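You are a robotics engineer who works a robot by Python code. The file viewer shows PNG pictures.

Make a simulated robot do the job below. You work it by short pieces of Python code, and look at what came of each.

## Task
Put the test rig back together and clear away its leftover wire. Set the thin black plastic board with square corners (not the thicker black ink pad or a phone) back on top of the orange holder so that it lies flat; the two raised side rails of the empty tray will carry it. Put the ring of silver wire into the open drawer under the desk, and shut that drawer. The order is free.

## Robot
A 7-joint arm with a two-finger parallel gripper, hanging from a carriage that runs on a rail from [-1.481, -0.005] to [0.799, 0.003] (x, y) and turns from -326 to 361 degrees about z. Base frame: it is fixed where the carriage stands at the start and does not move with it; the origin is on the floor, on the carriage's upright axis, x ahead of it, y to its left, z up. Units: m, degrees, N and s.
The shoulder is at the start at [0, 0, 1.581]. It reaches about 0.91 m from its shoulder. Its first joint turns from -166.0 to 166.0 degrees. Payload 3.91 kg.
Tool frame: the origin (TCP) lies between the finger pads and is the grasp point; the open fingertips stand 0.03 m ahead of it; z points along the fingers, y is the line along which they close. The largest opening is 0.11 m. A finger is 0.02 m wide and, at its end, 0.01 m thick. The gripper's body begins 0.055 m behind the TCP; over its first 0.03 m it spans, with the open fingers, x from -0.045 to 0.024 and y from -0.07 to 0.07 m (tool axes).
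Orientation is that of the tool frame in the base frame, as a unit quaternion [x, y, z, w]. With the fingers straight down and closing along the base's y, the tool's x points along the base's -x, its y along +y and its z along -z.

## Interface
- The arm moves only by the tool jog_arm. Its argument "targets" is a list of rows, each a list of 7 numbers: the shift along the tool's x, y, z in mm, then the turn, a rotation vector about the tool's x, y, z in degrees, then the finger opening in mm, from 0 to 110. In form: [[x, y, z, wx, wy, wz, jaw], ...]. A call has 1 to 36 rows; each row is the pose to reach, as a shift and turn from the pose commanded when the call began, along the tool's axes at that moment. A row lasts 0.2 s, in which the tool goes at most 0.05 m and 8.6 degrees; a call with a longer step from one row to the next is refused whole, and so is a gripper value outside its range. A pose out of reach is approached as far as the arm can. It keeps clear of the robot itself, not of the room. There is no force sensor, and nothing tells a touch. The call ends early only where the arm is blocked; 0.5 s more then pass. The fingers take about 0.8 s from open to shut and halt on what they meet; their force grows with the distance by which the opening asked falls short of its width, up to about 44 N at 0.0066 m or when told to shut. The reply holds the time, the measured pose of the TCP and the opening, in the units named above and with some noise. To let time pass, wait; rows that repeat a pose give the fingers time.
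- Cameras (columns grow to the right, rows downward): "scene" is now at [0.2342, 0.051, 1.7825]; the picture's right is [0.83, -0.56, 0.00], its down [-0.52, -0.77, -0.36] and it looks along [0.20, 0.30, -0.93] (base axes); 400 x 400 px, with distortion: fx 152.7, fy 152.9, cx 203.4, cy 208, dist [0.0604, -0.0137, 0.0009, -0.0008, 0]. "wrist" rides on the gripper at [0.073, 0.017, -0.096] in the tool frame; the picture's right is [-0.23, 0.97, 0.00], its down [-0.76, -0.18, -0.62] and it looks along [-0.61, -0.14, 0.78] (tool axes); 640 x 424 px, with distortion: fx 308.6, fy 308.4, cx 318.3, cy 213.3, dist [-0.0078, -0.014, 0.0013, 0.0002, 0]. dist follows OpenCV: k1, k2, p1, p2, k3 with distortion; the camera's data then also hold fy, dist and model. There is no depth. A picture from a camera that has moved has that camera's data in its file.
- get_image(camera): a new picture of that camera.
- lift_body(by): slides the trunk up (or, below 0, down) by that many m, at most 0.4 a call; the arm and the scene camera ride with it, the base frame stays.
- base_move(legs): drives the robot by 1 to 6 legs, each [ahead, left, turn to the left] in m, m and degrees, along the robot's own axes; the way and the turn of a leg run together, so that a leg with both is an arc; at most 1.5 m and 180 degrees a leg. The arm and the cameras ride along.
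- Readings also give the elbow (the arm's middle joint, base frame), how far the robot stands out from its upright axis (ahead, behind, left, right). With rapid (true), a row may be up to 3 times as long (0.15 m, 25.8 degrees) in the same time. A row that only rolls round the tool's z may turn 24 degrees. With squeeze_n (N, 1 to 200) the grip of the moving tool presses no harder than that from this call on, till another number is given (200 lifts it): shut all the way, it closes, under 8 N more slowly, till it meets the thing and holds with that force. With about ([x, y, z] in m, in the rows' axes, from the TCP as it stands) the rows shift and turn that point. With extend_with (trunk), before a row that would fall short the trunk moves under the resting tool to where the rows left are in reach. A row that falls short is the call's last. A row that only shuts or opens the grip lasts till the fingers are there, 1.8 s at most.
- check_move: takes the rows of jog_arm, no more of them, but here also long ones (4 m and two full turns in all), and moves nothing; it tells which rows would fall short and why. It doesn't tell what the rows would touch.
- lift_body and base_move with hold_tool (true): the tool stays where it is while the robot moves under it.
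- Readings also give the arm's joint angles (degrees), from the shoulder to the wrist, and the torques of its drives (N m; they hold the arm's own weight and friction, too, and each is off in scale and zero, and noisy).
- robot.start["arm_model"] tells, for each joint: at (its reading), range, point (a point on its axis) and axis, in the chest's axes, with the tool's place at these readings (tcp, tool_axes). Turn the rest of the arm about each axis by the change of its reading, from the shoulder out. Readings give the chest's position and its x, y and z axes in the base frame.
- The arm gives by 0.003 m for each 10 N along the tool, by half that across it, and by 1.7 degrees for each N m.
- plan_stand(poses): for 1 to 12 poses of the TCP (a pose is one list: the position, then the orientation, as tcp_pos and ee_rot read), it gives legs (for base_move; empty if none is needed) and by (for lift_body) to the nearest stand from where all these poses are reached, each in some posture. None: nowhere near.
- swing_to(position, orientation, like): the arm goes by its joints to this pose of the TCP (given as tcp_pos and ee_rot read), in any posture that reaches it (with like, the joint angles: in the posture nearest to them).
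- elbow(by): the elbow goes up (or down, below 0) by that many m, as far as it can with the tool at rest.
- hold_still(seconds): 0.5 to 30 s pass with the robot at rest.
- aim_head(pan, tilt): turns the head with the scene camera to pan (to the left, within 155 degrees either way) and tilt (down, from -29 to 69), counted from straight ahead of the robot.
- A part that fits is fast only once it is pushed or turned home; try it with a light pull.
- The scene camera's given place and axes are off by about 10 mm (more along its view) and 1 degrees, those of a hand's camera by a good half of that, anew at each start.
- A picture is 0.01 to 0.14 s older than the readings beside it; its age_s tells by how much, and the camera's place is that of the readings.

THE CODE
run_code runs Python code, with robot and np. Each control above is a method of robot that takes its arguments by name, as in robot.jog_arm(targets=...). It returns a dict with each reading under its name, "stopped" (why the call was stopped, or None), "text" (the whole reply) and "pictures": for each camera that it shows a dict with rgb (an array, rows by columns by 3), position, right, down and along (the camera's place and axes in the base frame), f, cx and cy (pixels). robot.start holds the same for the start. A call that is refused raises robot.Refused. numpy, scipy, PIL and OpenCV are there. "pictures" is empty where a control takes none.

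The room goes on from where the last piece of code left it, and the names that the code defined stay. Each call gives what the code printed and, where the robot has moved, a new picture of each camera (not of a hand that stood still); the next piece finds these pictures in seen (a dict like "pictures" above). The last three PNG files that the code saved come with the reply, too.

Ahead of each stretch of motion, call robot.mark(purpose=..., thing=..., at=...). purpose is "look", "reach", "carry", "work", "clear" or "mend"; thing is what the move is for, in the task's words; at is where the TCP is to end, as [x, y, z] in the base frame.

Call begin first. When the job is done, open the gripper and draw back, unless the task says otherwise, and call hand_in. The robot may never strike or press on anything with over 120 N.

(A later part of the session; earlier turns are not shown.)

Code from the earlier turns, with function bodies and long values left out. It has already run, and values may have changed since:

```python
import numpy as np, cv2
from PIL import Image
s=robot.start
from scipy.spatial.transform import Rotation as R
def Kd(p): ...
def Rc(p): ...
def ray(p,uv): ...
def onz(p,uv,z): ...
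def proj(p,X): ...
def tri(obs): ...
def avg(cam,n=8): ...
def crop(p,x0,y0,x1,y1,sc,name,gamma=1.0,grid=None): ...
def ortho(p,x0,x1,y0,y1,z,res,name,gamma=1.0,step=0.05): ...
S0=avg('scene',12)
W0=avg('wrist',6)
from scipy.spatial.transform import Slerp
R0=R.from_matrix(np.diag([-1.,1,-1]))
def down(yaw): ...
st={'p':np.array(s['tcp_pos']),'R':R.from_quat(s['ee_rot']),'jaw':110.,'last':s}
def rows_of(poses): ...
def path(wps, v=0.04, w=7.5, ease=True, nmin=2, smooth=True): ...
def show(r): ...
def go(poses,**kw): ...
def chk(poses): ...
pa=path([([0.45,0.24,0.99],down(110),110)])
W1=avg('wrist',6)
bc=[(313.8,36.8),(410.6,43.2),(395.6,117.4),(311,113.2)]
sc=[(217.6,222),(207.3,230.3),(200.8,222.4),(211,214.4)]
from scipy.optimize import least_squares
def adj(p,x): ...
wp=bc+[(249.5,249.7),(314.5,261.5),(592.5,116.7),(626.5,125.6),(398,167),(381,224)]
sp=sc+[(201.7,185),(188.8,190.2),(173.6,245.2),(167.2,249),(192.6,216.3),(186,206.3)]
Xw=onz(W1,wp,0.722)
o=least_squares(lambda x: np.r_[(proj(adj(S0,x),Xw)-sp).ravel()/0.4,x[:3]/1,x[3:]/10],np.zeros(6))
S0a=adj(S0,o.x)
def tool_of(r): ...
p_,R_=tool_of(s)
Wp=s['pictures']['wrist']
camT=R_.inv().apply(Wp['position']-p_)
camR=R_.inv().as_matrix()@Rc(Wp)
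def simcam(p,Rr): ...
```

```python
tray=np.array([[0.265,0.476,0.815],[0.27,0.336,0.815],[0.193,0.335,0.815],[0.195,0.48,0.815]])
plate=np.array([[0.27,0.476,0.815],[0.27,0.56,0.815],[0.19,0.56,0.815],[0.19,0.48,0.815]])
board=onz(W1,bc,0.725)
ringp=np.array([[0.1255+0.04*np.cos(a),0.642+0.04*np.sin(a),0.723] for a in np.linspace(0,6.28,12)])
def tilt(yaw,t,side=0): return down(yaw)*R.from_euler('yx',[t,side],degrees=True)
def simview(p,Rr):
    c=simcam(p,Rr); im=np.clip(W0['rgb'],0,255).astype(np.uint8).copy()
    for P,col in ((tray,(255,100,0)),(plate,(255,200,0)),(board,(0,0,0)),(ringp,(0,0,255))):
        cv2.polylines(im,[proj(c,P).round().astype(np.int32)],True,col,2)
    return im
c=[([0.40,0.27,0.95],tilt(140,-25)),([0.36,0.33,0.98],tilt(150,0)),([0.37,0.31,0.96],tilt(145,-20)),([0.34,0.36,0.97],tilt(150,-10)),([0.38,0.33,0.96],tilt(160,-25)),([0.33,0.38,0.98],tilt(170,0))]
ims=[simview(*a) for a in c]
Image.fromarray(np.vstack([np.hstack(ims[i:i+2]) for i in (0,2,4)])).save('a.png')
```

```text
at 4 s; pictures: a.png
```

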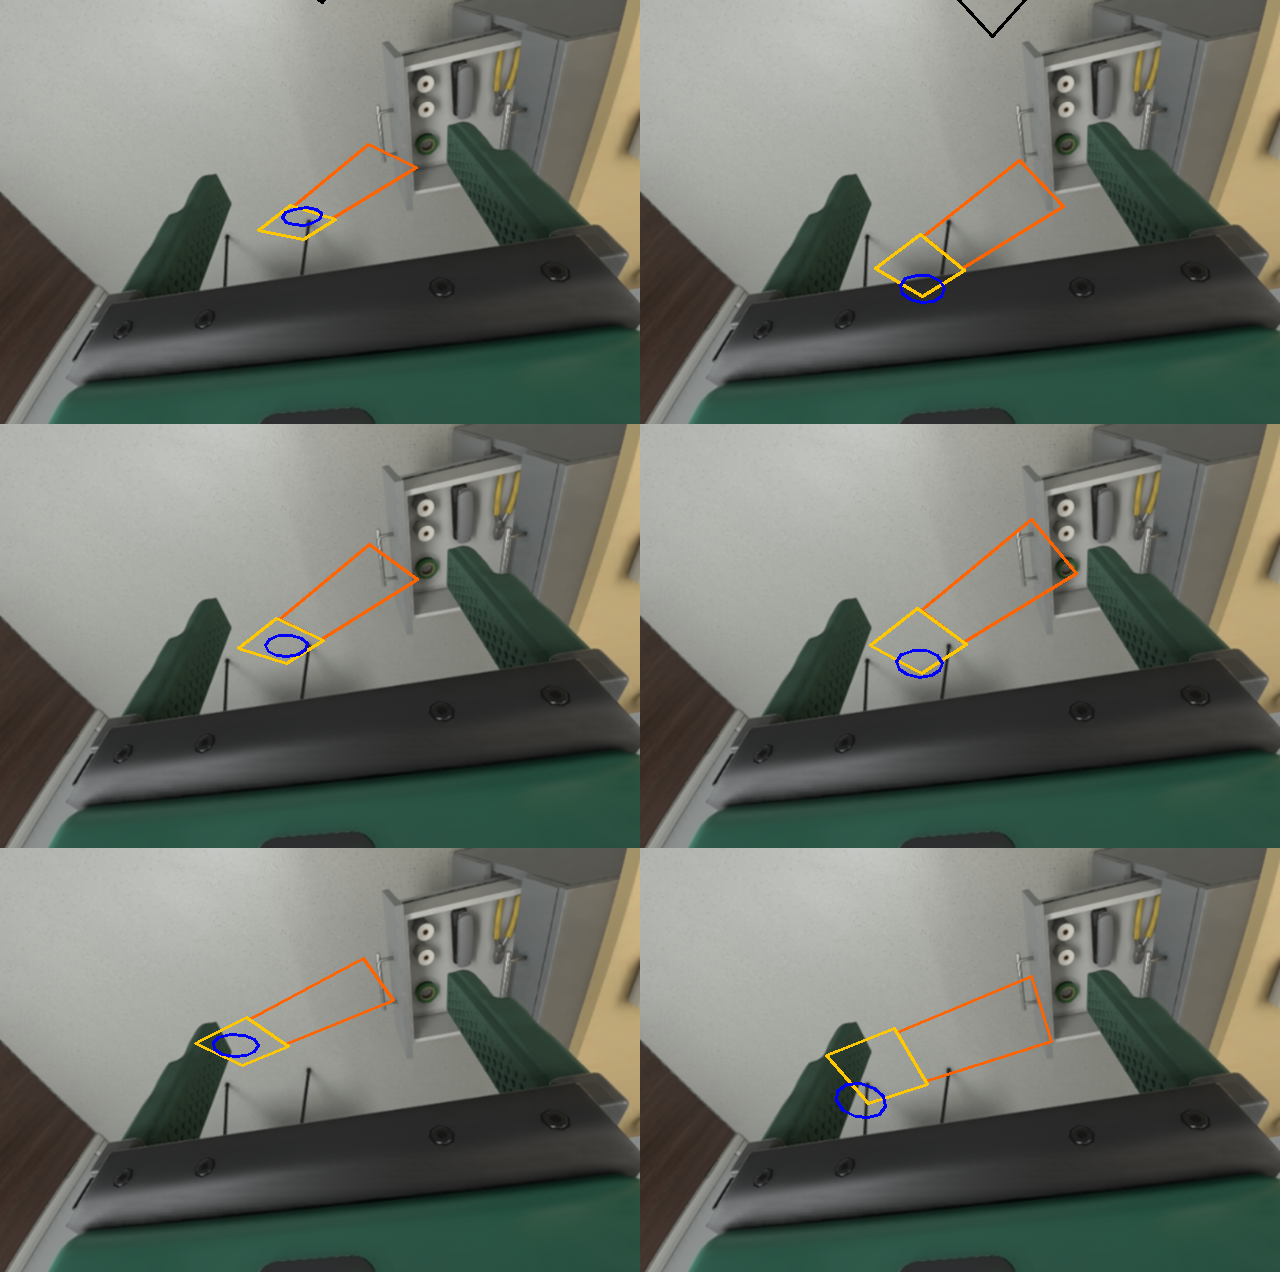

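```python
pa=path([([0.35,0.335,0.965],tilt(150,-4),110)])
print(len(pa)); chk(pa)
robot.mark(purpose='look',thing='orange holder',at=[0.35,0.335,0.965])
r=go(pa)
W2=avg('wrist',8); W2['st']=r
crop(W2,0,0,640,424,2,'a.png',0.8,40)
crop(W2,200,100,470,300,5,'b.png',0.7,20)
```

```text
8
every row is in reach
t 5.9 stopped None tcp [0.3502, 0.3343, 0.9655] grip 0.11
 err mm [ 0.2 -0.7  0.5] rot err [ 0.19 -0.13 -0.17]
 q [-20.2, 21.7, -33.8, 61.9, 16.1, -81.0, -100.5] tau [0.44, 9.67, 0.43, 8.26, 0.06, 0.12, 0.11] elbow [0.1446, 0.0751, 1.2596] chest [-0.0003, -0.0001, 1.5815]
at 6 s; pictures: scene, wrist, a.png, b.png
```

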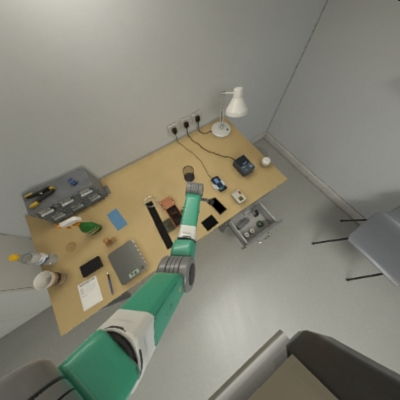

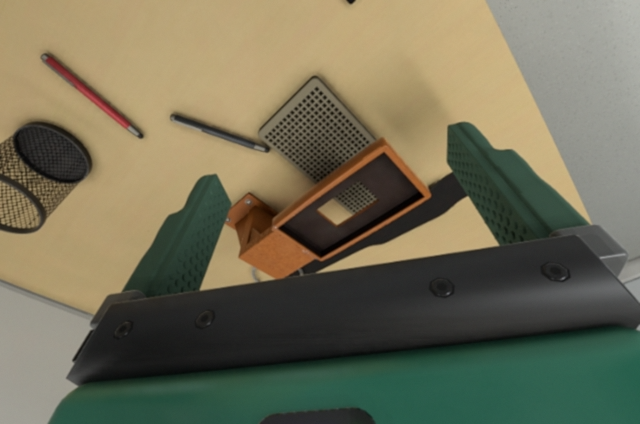

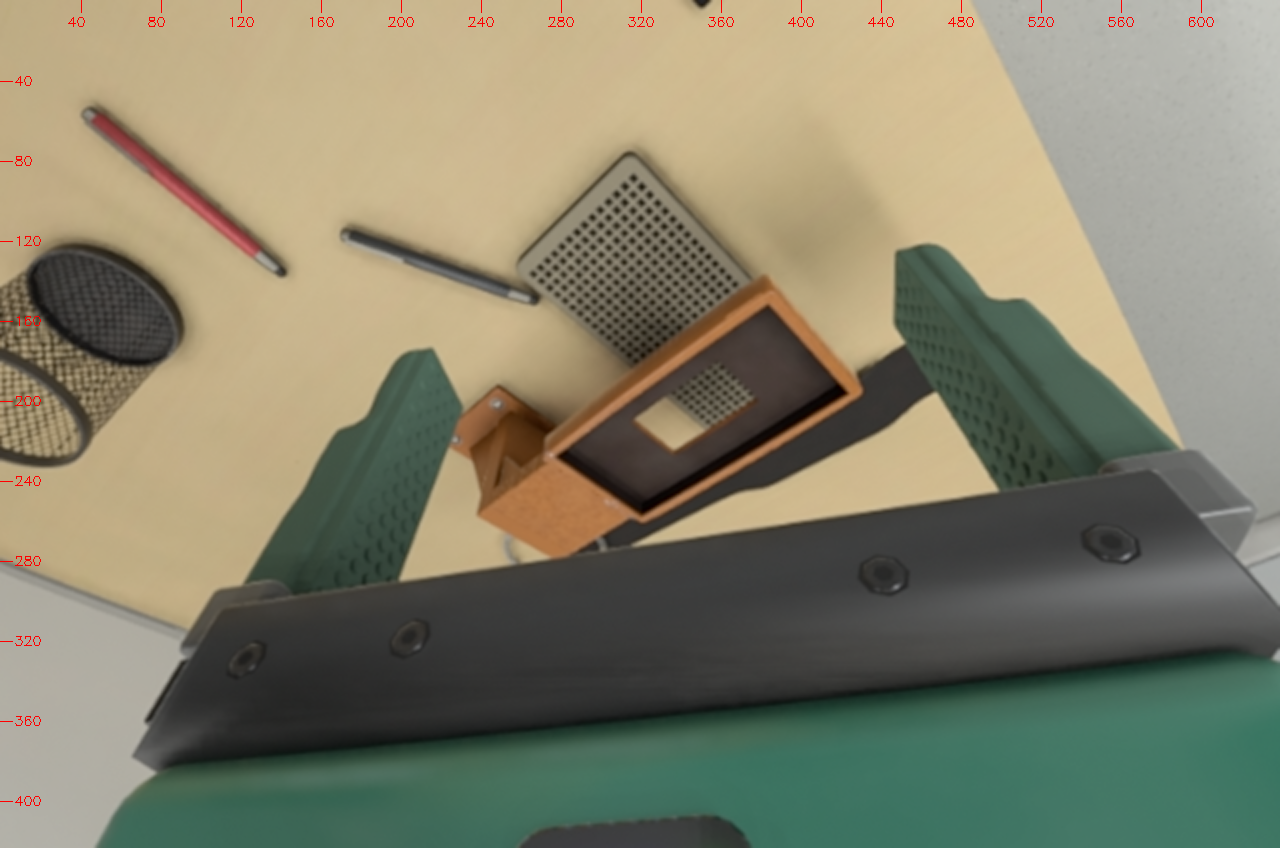

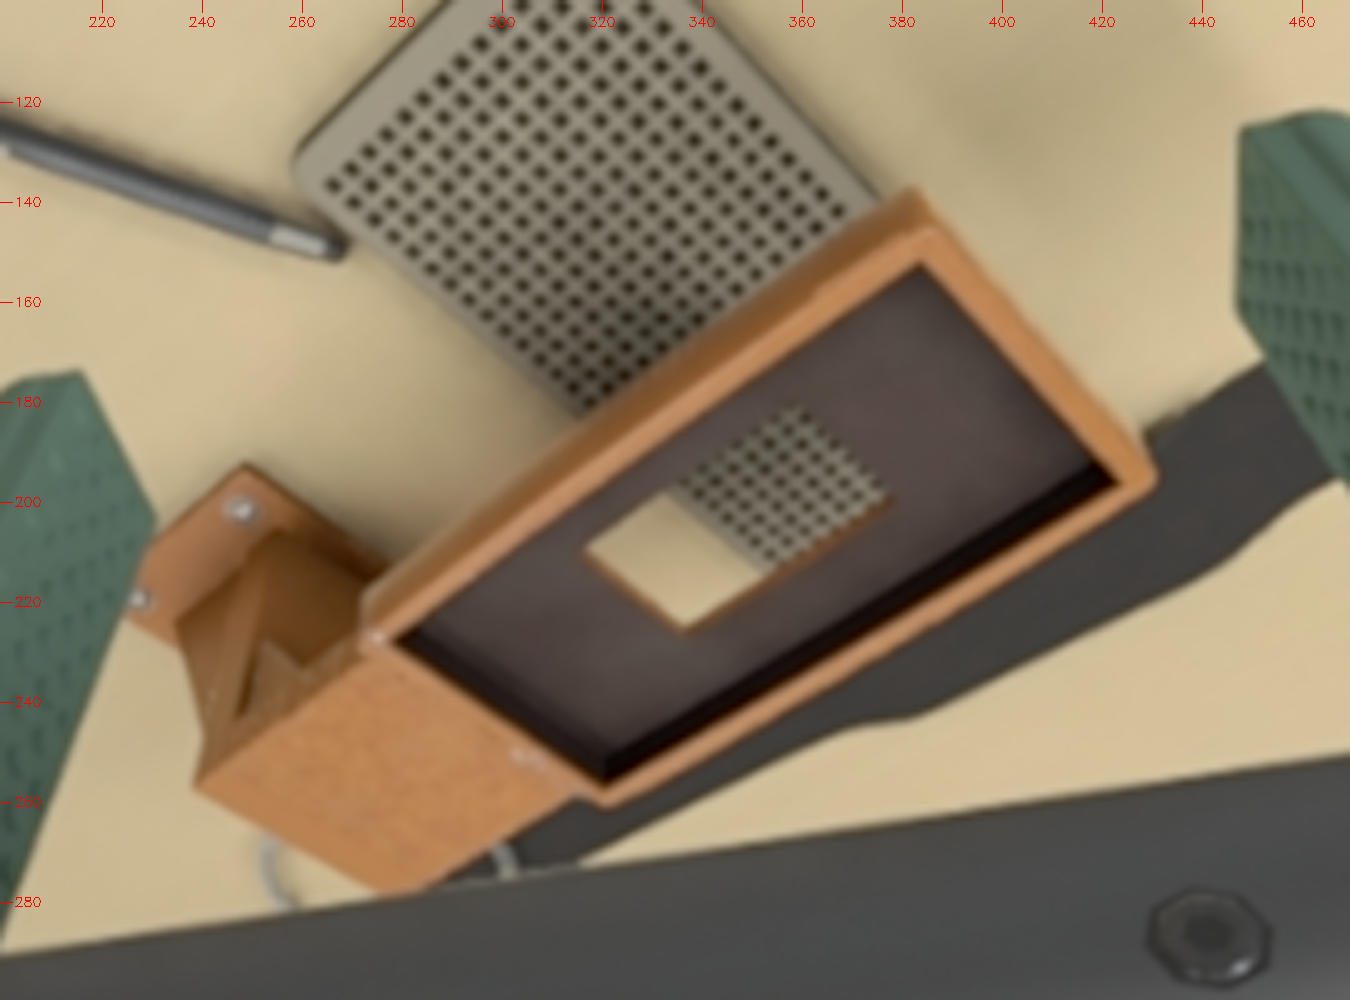

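```python
tc=dict(W1); tc['position']=camT; tc['right'],tc['down'],tc['along']=camR.T
print(proj(tc,[[0.01,0.055,0.03],[-0.01,0.055,0.03],[0.01,-0.055,0.03],[-0.01,-0.055,0.03]]).round(1))
def ony(p,uv,y):
    r=ray(p,uv); o=np.array(p['position']); return o+r*((y-o[1])/r[:,1])[:,None]
def onx(p,uv,x):
    r=ray(p,uv); o=np.array(p['position']); return o+r*((x-o[0])/r[:,0])[:,None]
print(ony(tc,[(447.5,125),(446.5,161.5)],0.055).round(4),ony(tc,[(216,174),(231,204)],-0.055).round(4))
for w in (W0,W1,W2): print(w['position'])
crop(W1,235,200,405,275,8,'a.png',0.8,10)
crop(W2,30,40,200,150,8,'b.png',0.8,10)
crop(W2,240,60,400,200,8,'c.png',0.8,10)
```

```text
[[440.  121.9]
 [439.7 162.3]
 [202.  173. ]
 [219.7 205.5]]
[[ 0.0126  0.055   0.0205]
 [-0.0042  0.055   0.0207]] [[ 0.0018 -0.055   0.0421]
 [-0.018  -0.055   0.0417]]
[ 0.4256 -0.1503  1.1482]
[0.4603 0.1657 1.0859]
[0.4111 0.2775 1.0555]
at 6 s; pictures: a.png, b.png, c.png
```

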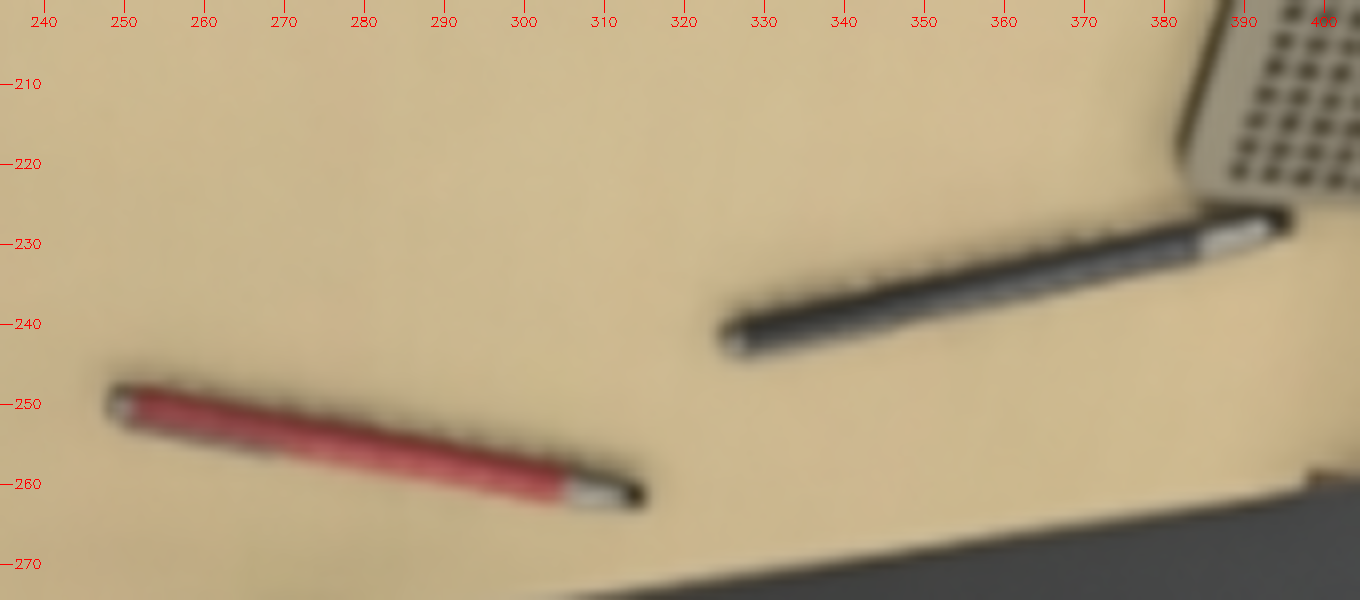

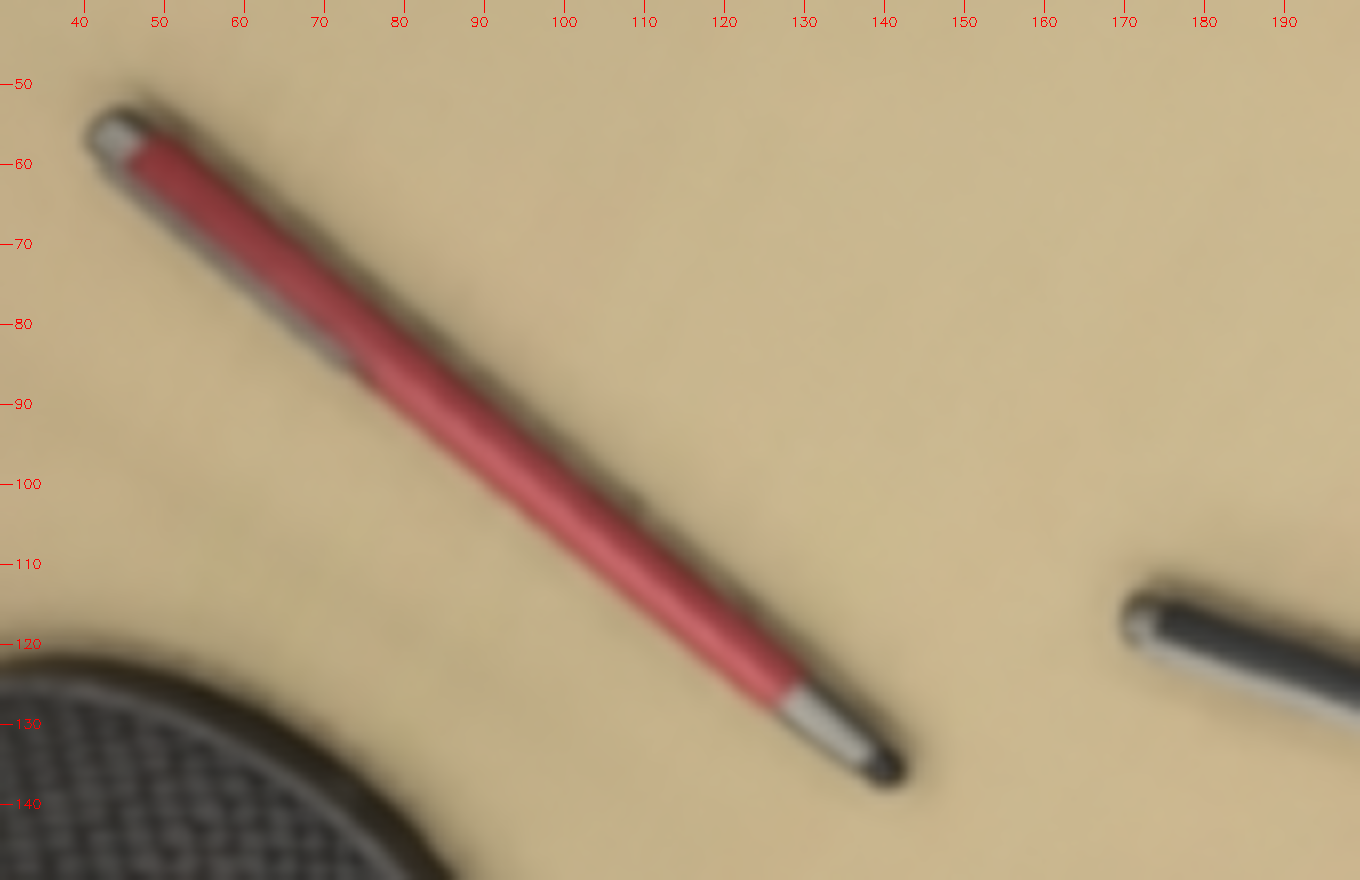

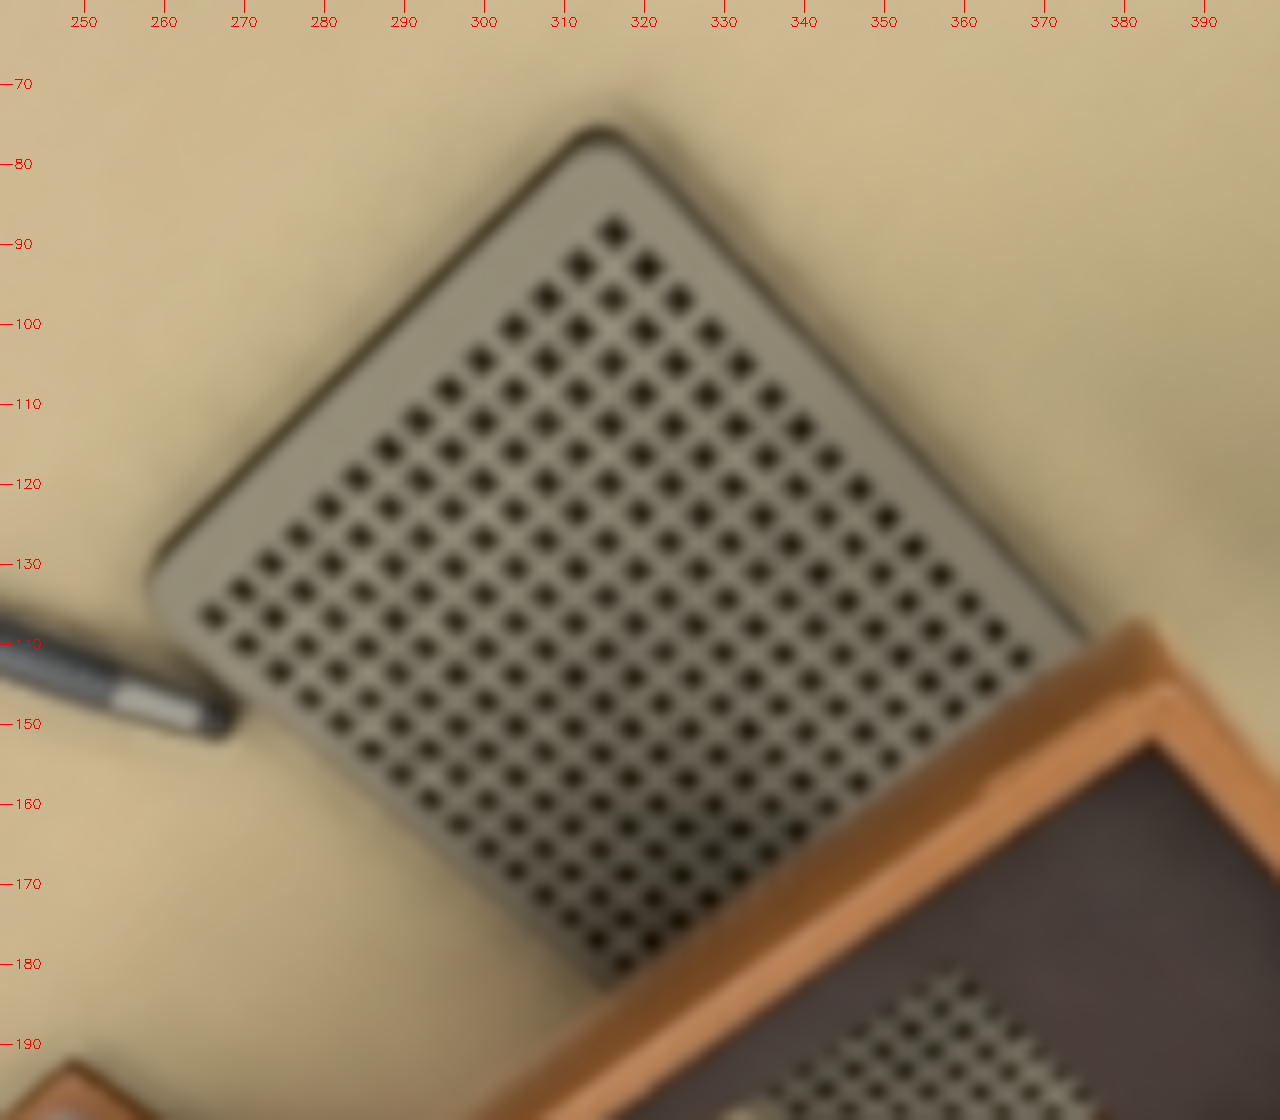

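```python
def cp(x0,y0,sc,X,Y): return (x0+X/sc-0.5,y0+Y/sc-0.5)
rs=[robot.get_image(camera='wrist') for i in range(8)]
print(np.std([q['pictures']['wrist']['position'] for q in rs],0),np.std([q['pictures']['wrist']['along'] for q in rs],0), np.std([q['tcp_pos'] for q in rs],0) if 'tcp_pos' in rs[0] else rs[0].keys())
V={'W0':W0,'W1':W1,'W2':W2}
OBS={
 'h00':{'W1':cp(370,150,8,283,206),'W2':cp(240,60,8,614,233)},
 'h0e':{'W1':cp(370,150,8,159,571),'W2':cp(240,60,8,213,616)},
 'h10_0':{'W1':cp(370,150,8,639,244),'W2':cp(240,60,8,913,547)},
 'redtip':{'W1':cp(235,200,8,634,494),'W2':cp(30,40,8,885,767)},
 'redend':{'W1':cp(235,200,8,122,404),'W2':cp(30,40,8,113,136)},
 'grytip':{'W1':cp(235,200,8,1280,220),'W2':cp(240,60,8,218,719)},
 'gryend':{'W1':cp(235,200,8,735,337),'W2':cp(30,40,8,1143,620)},
 'foot':{'W1':cp(235,200,8,1308,470),'W2':cp(240,60,8,73,1060)},
 'b2':{'W1':(395.6,117.4),'W2':(351,4.0)},
}
FT=[((447.5,125),(1,1)),((446.5,161.5),(-1,1)),((216,174),(1,-1)),((231,204),(-1,-1))]
def bundle(OBS,V,sig=0.4,verbose=True,extra=None):
    names=list(OBS); vn=list(V)
    X0=np.array([tri([(V[v],uv) for v,uv in OBS[n].items()])[0] for n in names])
    def unpack(x):
        cams={v:adj(adj(V[v],x[:6]),x[8+6*i:14+6*i]) for i,v in enumerate(vn)}
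        return cams,dict(zip(names,x[8+6*len(vn):].reshape(-1,3)))
    def f(x):
        cams,X=unpack(x); e=[x[:3]/0.6,x[3:6]/5,[(x[6]-9)/2,(x[7]-30)/0.7]]
        d=x[8:8+6*len(vn)].reshape(-1,6); e+= [(d[:,:3]/0.08).ravel(),(d[:,3:]/0.4).ravel()]
        t=adj(tc,x[:6])
        for uv,(a,b) in FT: e.append((proj(t,[a*x[6]/1000,b*0.055,x[7]/1000])[0]-uv)/1.2)
        for n in names:
            for v,uv in OBS[n].items(): e.append((proj(cams[v],X[n])[0]-uv)/sig)
        if extra: e.append(extra(cams,X))
        return np.concatenate(e)
    o=least_squares(f,np.r_[np.zeros(6),9,30,np.zeros(6*len(vn)),X0.ravel()],x_scale='jac',loss='soft_l1',f_scale=2)
    cams,X=unpack(o.x); C=np.linalg.inv(o.jac.T@o.jac); sd=np.sqrt(np.diag(C))
    if verbose:
        print('mount',o.x[:8].round(2),'sd',sd[:8].round(2),'cost',o.cost); print(o.x[8:8+6*len(vn)].reshape(-1,6).round(2))
        sdx=sd[8+6*len(vn):].reshape(-1,3)
        for i,n in enumerate(names): print(n,X[n].round(4),(sdx[i]*1000).round(1),[(v,(proj(cams[v],X[n])[0]-uv).round(1).tolist()) for v,uv in OBS[n].items()])
        t=adj(tc,o.x[:6]); print([(proj(t,[a*o.x[6]/1000,b*0.055,o.x[7]/1000])[0]-uv).round(1) for uv,(a,b) in FT])
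    return o.x[:8],cams,X
mx,cams,X=bundle(OBS,V)
crop(W2,335,0,370,20,20,'a.png',0.8,5)
crop(W2,435,110,490,175,14,'b.png',0.8,5)
crop(W2,185,160,245,220,14,'c.png',0.8,5)
```

```text
[1.11022302e-16 0.00000000e+00 0.00000000e+00] [0.00000000e+00 5.55111512e-17 1.11022302e-16] dict_keys(['stopped', 'text', 'taken', 'pictures'])
mount [-2.900e-01  6.000e-02  2.000e-02 -5.070e+00 -3.000e-01 -4.210e+00
  9.380e+00  3.005e+01] sd [0.26 0.31 0.25 0.96 0.85 0.95 0.32 0.69] cost 1.945661122715606
[[ 0.    0.   -0.   -0.   -0.   -0.  ]
 [-0.01  0.02 -0.02  0.04  0.01 -0.02]
 [ 0.   -0.01  0.02 -0.03 -0.03  0.  ]]
h00 [0.3291 0.3582 0.7469] [1.5 2.  3.8] [('W1', [0.0, -0.0]), ('W2', [-0.0, -0.0])]
h0e [0.3293 0.4348 0.748 ] [1.9 3.2 4.6] [('W1', [-0.0, 0.0]), ('W2', [0.0, 0.0])]
h10_0 [0.2698 0.3578 0.7476] [2.1 2.1 4.1] [('W1', [-0.2, -0.0]), ('W2', [0.1, 0.1])]
redtip [0.4271 0.5405 0.7403] [1.7 5.2 5.4] [('W1', [0.1, -0.1]), ('W2', [-0.1, 0.0])]
redend [0.5314 0.5244 0.7428] [2.1 4.  4.3] [('W1', [-0.1, 0.1]), ('W2', [0.1, -0.0])]
grytip [0.3164 0.4498 0.7425] [2.1 3.7 5. ] [('W1', [0.0, -0.0]), ('W2', [-0.0, -0.0])]
gryend [0.4129 0.4936 0.7407] [1.5 4.1 4.9] [('W1', [-0.1, 0.0]), ('W2', [0.1, 0.0])]
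foot [0.2896 0.5195 0.7377] [3.2 6.2 6.7] [('W1', [0.3, -0.0]), ('W2', [-0.2, -0.1])]
b2 [0.3598 0.2874 0.7396] [1.1 1.4 3.3] [('W1', [0.1, -0.0]), ('W2', [-0.0, -0.0])]
[array([-0.,  0.]), array([0. , 0.1]), array([-0.2,  0.1]), array([ 0.1, -0.2])]
at 6 s; pictures: a.png, b.png, c.png
```

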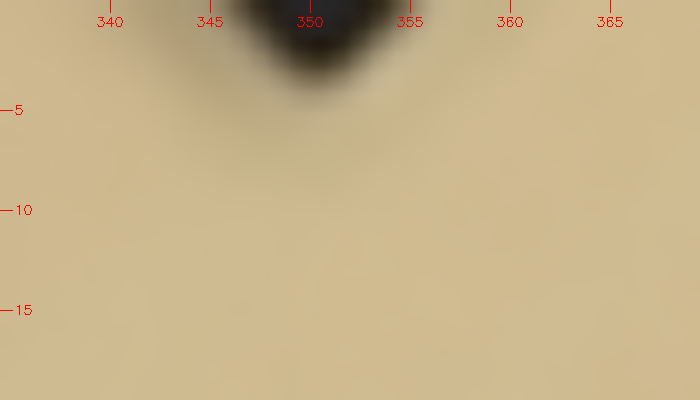

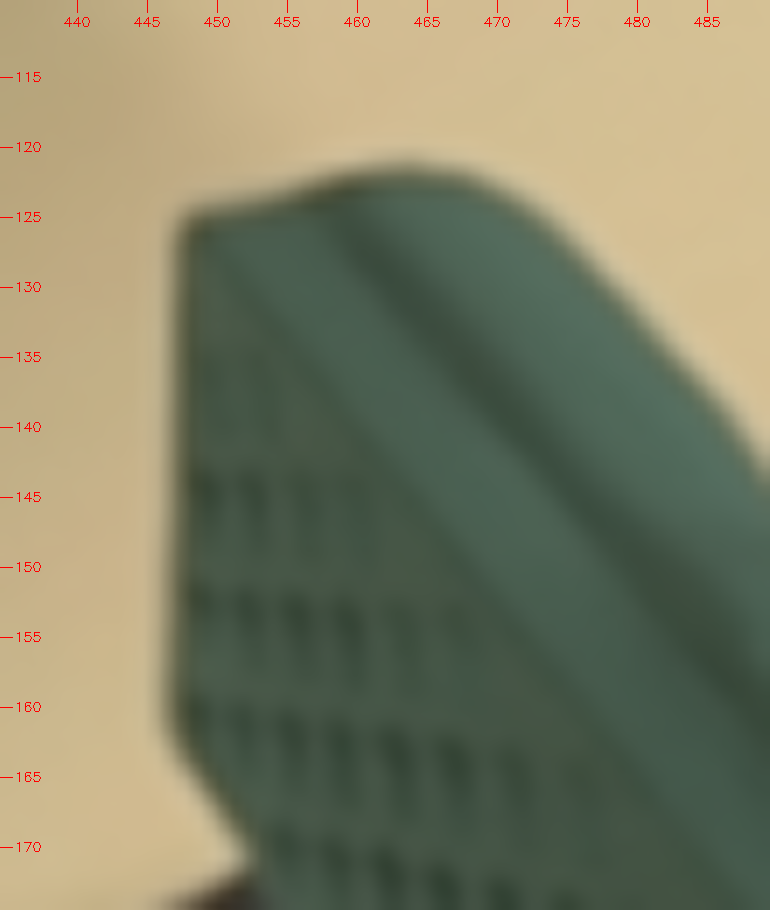

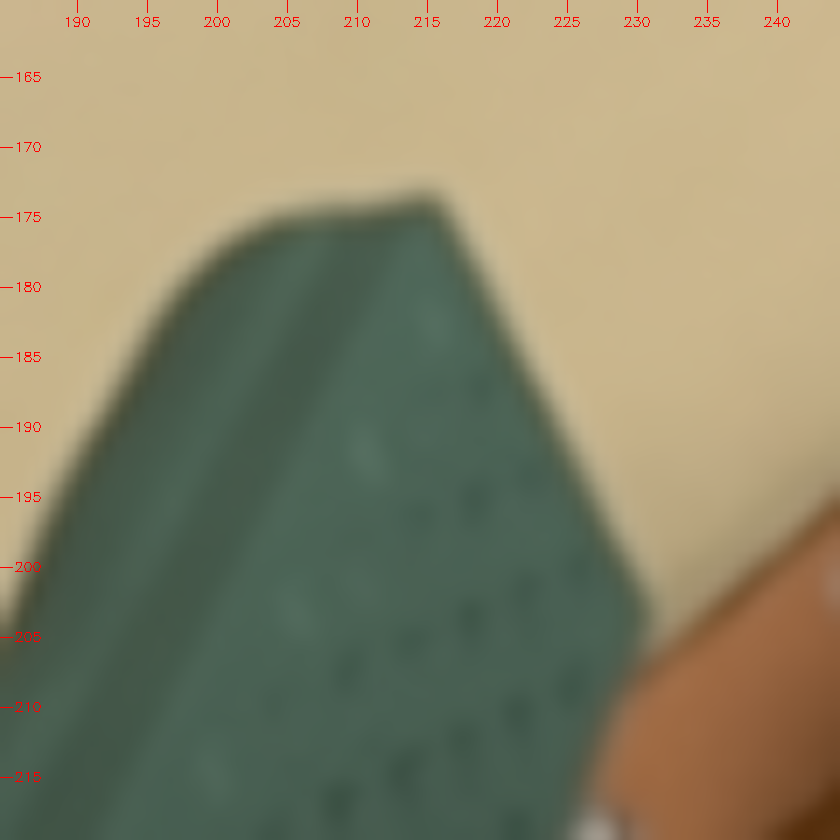

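```python
B=onz(cams['W1'],bc,0.7395); print(B.round(4),[np.linalg.norm(B[i]-B[(i+1)%4]).round(4) for i in range(4)])
cB=B.mean(0); e=(B[0]-B[1])+(B[3]-B[2]); aB=np.degrees(np.arctan2(e[1],e[0])); print(cB,aB)
pa=path([([cB[0]-0.005,cB[1]+0.008,0.89],down(174),105),([cB[0],cB[1],0.825],down(180+aB),100)])
print(len(pa)); chk(pa)
robot.mark(purpose='reach',thing='thin black plastic board',at=[cB[0],cB[1],0.767])
r=go(pa)
W3=avg('wrist',8); W3['st']=r
crop(W3,0,0,640,424,2,'a.png',0.8,40)
```

```text
[[0.4635 0.2165 0.7395]
 [0.3658 0.2102 0.7395]
 [0.3598 0.2874 0.7395]
 [0.458  0.2944 0.7395]] [np.float64(0.0979), np.float64(0.0775), np.float64(0.0984), np.float64(0.0781)]
[0.41178974 0.25213561 0.7395    ] 3.862199597717629
7
would fall short: row 6, 7 (row 6: the arm is stretched; short by 0.025 m and 3.0 degrees; the last pose is in reach with the trunk moved by -0.15 m; with extend_with the robot looks for a place from which the rows are in reach)
t 7.9 stopped None tcp [0.4099, 0.257, 0.8662] grip 0.1011
 err mm [-1.9  4.9 41.2] rot err [ 0.23 -0.11 -5.35]
 q [-28.9, 40.5, -38.0, 7.3, 33.6, -46.2, -143.4] tau [0.59, 12.44, -0.26, 4.7, -0.18, -0.01, 0.11] elbow [0.2126, 0.1431, 1.3292] chest [-0.0003, -0.0001, 1.5814]
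at 8 s; pictures: scene, wrist, a.png
```

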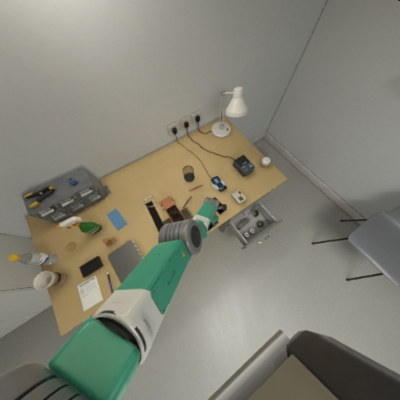

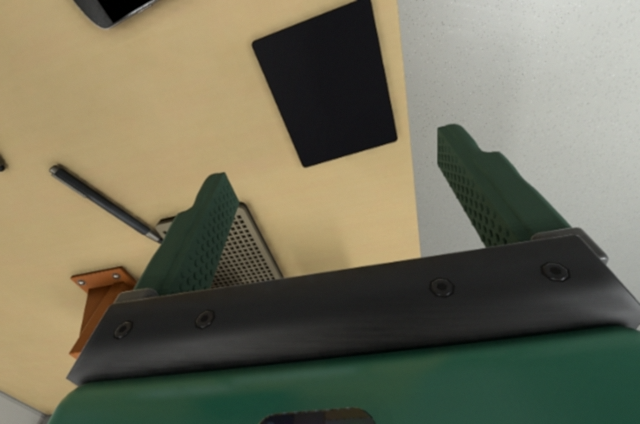

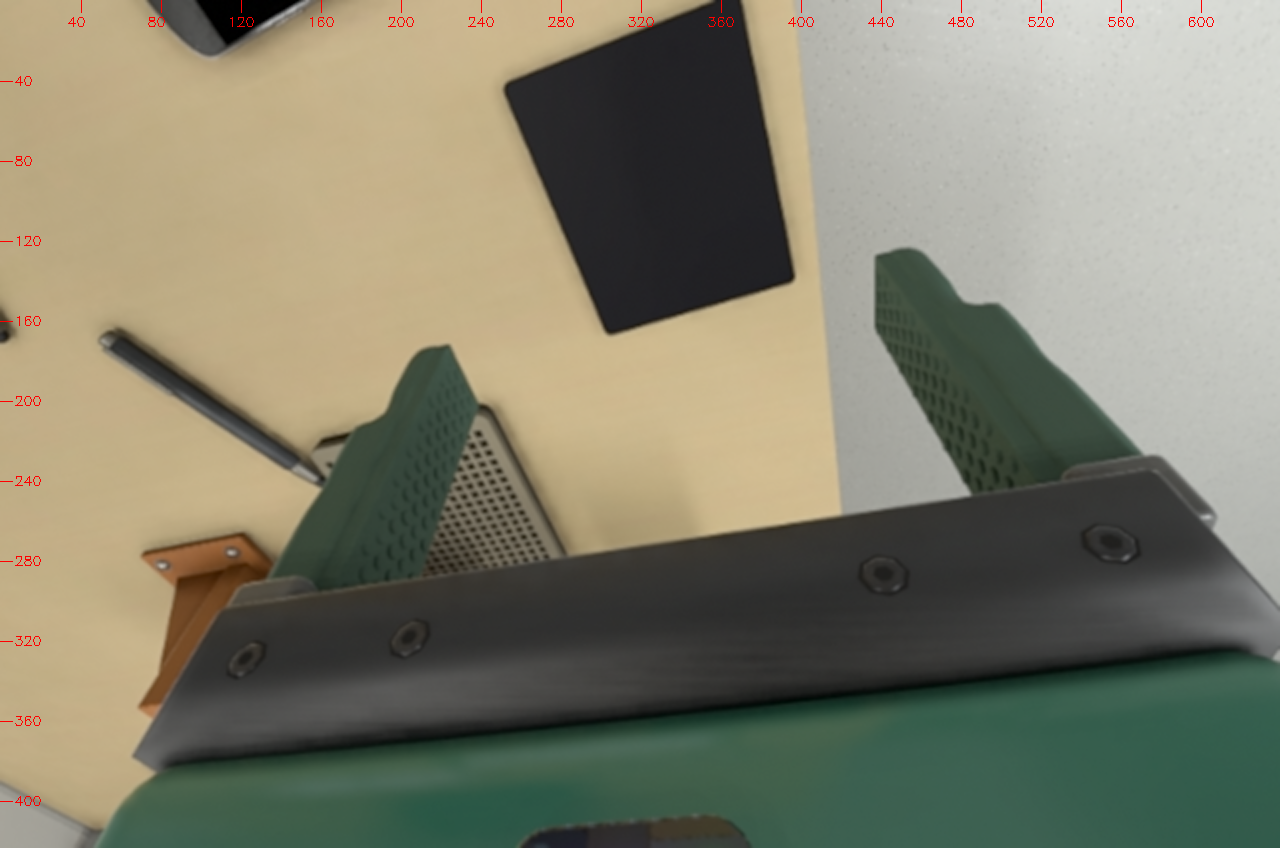

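```python
print(r['text'])
def edgefit(p,a,b,half=3,n=30,t0=0.12,t1=0.88,chan=None):
    # sub-pixel points of a straight edge between a and b
    from scipy.ndimage import map_coordinates
    g=p['rgb'].mean(2) if chan is None else p['rgb']@np.array(chan,float)
    a=np.array(a,float);b=np.array(b,float);d=(b-a)/np.linalg.norm(b-a);nn=np.array([-d[1],d[0]])
    ss=np.arange(-half,half+0.01,0.1);out=[]
    for t in np.linspace(t0,t1,n):
        c=a+t*(b-a);P=c+ss[:,None]*nn
        if P[:,1].min()<0 or P[:,0].min()<0: continue
        v=map_coordinates(g,[P[:,1],P[:,0]],order=3,mode='nearest');gr=np.abs(np.gradient(v));w=np.clip(gr-0.5*gr.max(),0,None)
        out.append(c+nn*(w@ss)/w.sum())
    return np.array(out)
def line(P):
    c=P.mean(0);d=np.linalg.svd(P-c)[2][0];n=np.array([-d[1],d[0]]);return np.r_[n,-n@c]
def quad(p,cs,**k):
    Ls=[line(edgefit(p,cs[i],cs[(i+1)%4],**k)) for i in range(4)]
    out=[]
    for i in range(4):
        h=np.cross(Ls[i-1],Ls[i]);out.append(h[:2]/h[2])
    return np.array(out)
q1=quad(W1,bc); q3=quad(W3,[(368,-3),(397,139.5),(303.5,166.5),(251,42.5)]); print(q1,q3)
crop(W3,40,150,290,320,5,'a.png',0.8,10)
crop(W3,240,0,420,180,6,'b.png',0.45,10)
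```

```text
time_s: 7.9
tcp_pos: [0.4099, 0.257, 0.8662]
ee_rot: [1.0, -0.013, 0.001, -0.002]
grip_width: 0.1011
joint angles: [-28.9, 40.5, -38.0, 7.3, 33.6, -46.2, -143.4]
joint torques: [0.59, 12.44, -0.26, 4.7, -0.18, -0.01, 0.11]
elbow: [0.2126, 0.1431, 1.3292]
out of reach, approached as far as the arm can: row 6 (row 6: the arm is stretched; short by 0.029 m and 4.0 degrees)
joints allow a turn about the tool's z of: [310.0, -30.0]
trunk travel left (down, up): [-0.504, 0.076]
robot x, y, heading: [-0.0004, -0.0006, 0.0]
stands out: [0.51, 0.1, 0.324, 0.096]
chest position: [-0.0003, -0.0001, 1.5814]
chest axes: [[1.0, 0.0, 0.0], [0.0, 1.0, 0.0], [0.0, 0.0, 1.0]]
head pan, tilt: [56.2, 68.8]
[[313.30973307  36.11030882]
 [411.52714545  41.97849147]
 [395.53091166 118.00342099]
 [310.43580688 113.74382719]] [[369.3954217   -5.31773352]
 [397.79784594 140.2240501 ]
 [302.98925157 167.76004996]
 [249.60709674  41.676931  ]]
at 8 s; pictures: a.png, b.png
```

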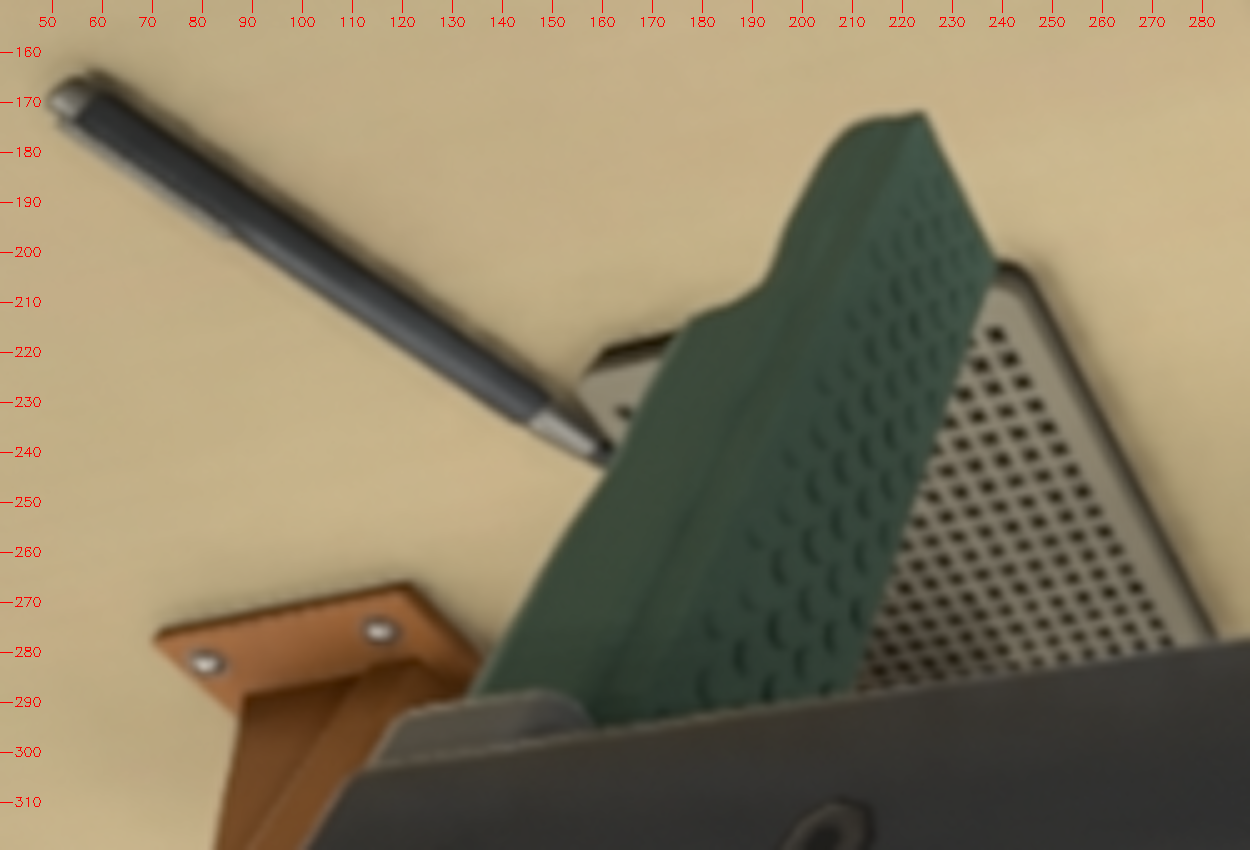

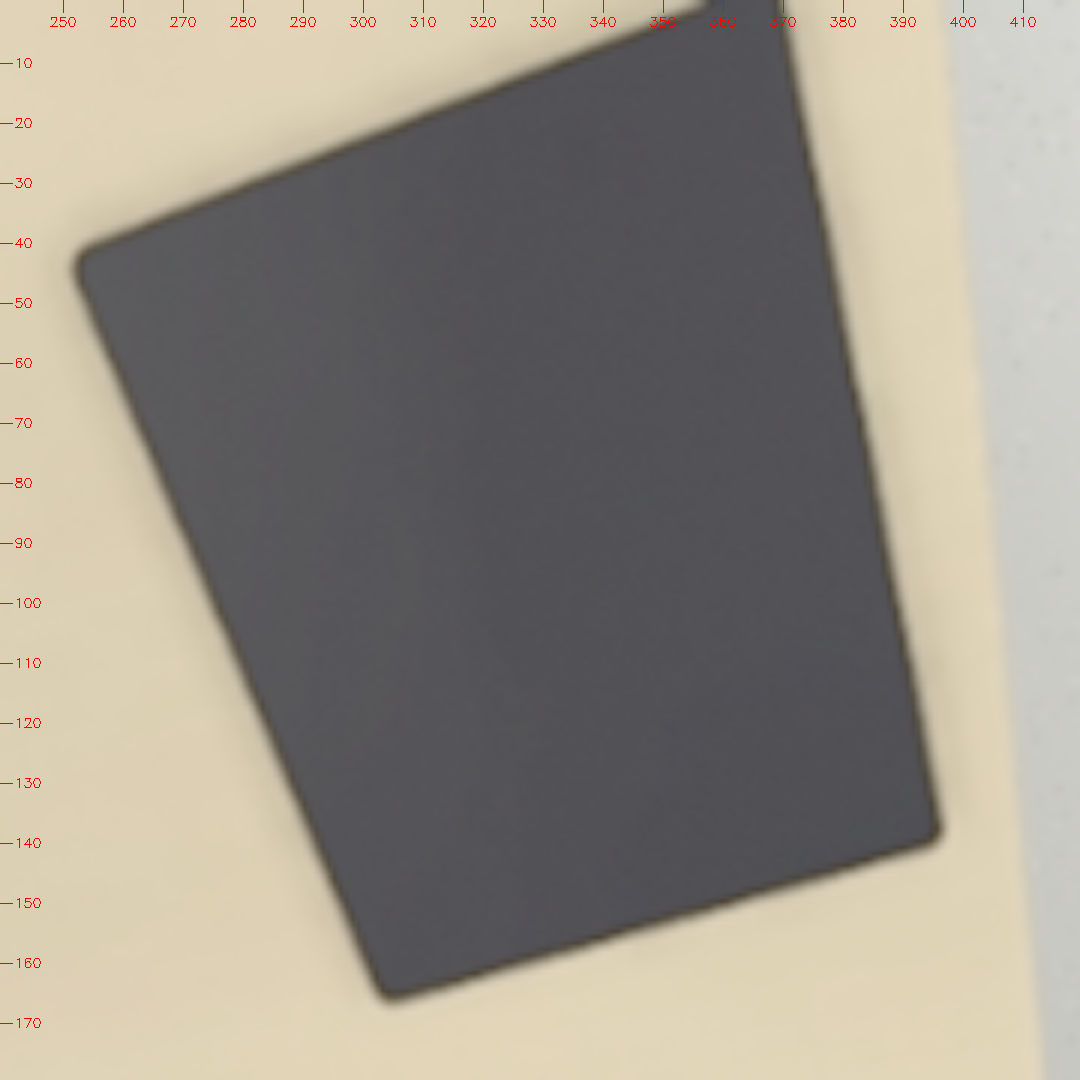

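```python
V={'W1':W1,'W2':W2,'W3':W3}
OBS['h00']['W3']=cp(40,150,5,995,334); OBS['h0e']['W3']=cp(40,150,5,625,412); OBS['gryend']['W3']=cp(40,150,5,68,97)
OBS['foot']['W3']=cp(40,150,5,409,582)
OBS['h10_0']['W3']=cp(40,150,5,1143,613)
OBS['screw1']={'W2':cp(200,100,5,241,510),'W3':cp(40,150,5,380,631)}
OBS['screw2']={'W2':cp(200,100,5,140,600),'W3':cp(40,150,5,207,662)}
OBS['coltop']={'W2':cp(200,100,5,192,786),'W3':(69,353)}
for i in range(4): OBS['b%d'%i]={'W1':tuple(q1[i]),'W3':tuple(q3[i])}
OBS['b2']['W2']=(350.3,4.6)
mx,cams,X=bundle(OBS,V)
crop(W3,55,325,100,370,16,'a.png',0.8,5)
crop(W1,430,185,510,260,14,'b.png',0.8,5)
crop(W2,260,125,440,270,8,'c.png',0.8,10)
```

```text
mount [-1.600e-01 -6.000e-02  1.000e-02 -4.820e+00  1.000e-01 -4.200e+00
  9.360e+00  2.999e+01] sd [0.19 0.25 0.19 0.79 0.72 0.93 0.32 0.69] cost 58.5050065219869
[[-0.03 -0.   -0.01 -0.1   0.22 -0.21]
 [ 0.07 -0.01 -0.02  0.05 -0.32 -0.18]
 [-0.04 -0.01  0.03 -0.13  0.13  0.45]]
h00 [0.3303 0.358  0.7469] [1.3 1.  2.3] [('W1', [-0.2, -0.1]), ('W2', [-0.3, 0.1]), ('W3', [0.3, 0.1])]
h0e [0.3302 0.4351 0.7467] [1.6 1.6 2.6] [('W1', [-0.1, -0.3]), ('W2', [-0.1, 0.1]), ('W3', [0.0, 0.1])]
h10_0 [0.2821 0.3473 0.7742] [2.1 1.6 2.6] [('W1', [1.3, 3.6]), ('W2', [3.5, -1.0]), ('W3', [-3.7, -0.7])]
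redtip [0.4283 0.5395 0.7408] [1.6 4.1 4.7] [('W1', [0.1, -0.1]), ('W2', [-0.1, 0.0])]
redend [0.5325 0.5236 0.7436] [1.7 3.3 4.1] [('W1', [-0.2, 0.2]), ('W2', [0.1, -0.0])]
grytip [0.3181 0.4484 0.744 ] [2.  2.6 4.1] [('W1', [0.0, -0.0]), ('W2', [-0.0, -0.0])]
gryend [0.4143 0.4931 0.7412] [1.4 2.2 2.8] [('W1', [-0.3, 0.1]), ('W2', [-0.2, 0.1]), ('W3', [0.3, 0.1])]
foot [0.2905 0.5192 0.7369] [2.3 2.6 3.2] [('W1', [0.4, -0.3]), ('W2', [-0.1, -0.1]), ('W3', [-0.2, 0.0])]
b2 [0.3611 0.2877 0.7409] [1.  0.7 2.1] [('W1', [-0.2, 0.0]), ('W3', [0.3, 0.0]), ('W2', [-0.1, 0.1])]
screw1 [0.2835 0.5282 0.7432] [2.5 2.7 3.2] [('W2', [0.1, -0.0]), ('W3', [-0.1, -0.0])]
screw2 [0.282  0.5775 0.7413] [2.7 3.4 3.5] [('W2', [-0.3, 0.0]), ('W3', [0.2, 0.1])]
coltop [0.2735 0.5387 0.8259] [2.4 2.7 2.5] [('W2', [0.2, -0.0]), ('W3', [-0.1, -0.0])]
b0 [0.465  0.2158 0.7392] [0.6 0.7 2.6] [('W1', [-0.3, -0.1]), ('W3', [-0.0, 0.1])]
b1 [0.3658 0.209  0.7398] [1.  0.7 2.2] [('W1', [0.0, 0.1]), ('W3', [0.0, -0.1])]
b3 [0.4594 0.2956 0.7378] [0.8 1.3 4.5] [('W1', [-0.1, -0.1]), ('W3', [-0.0, 0.0])]
[array([ 0.2, -0.1]), array([ 0.3, -0. ]), array([-0. ,  0.1]), array([ 0.3, -0.2])]
at 8 s; pictures: a.png, b.png, c.png
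```

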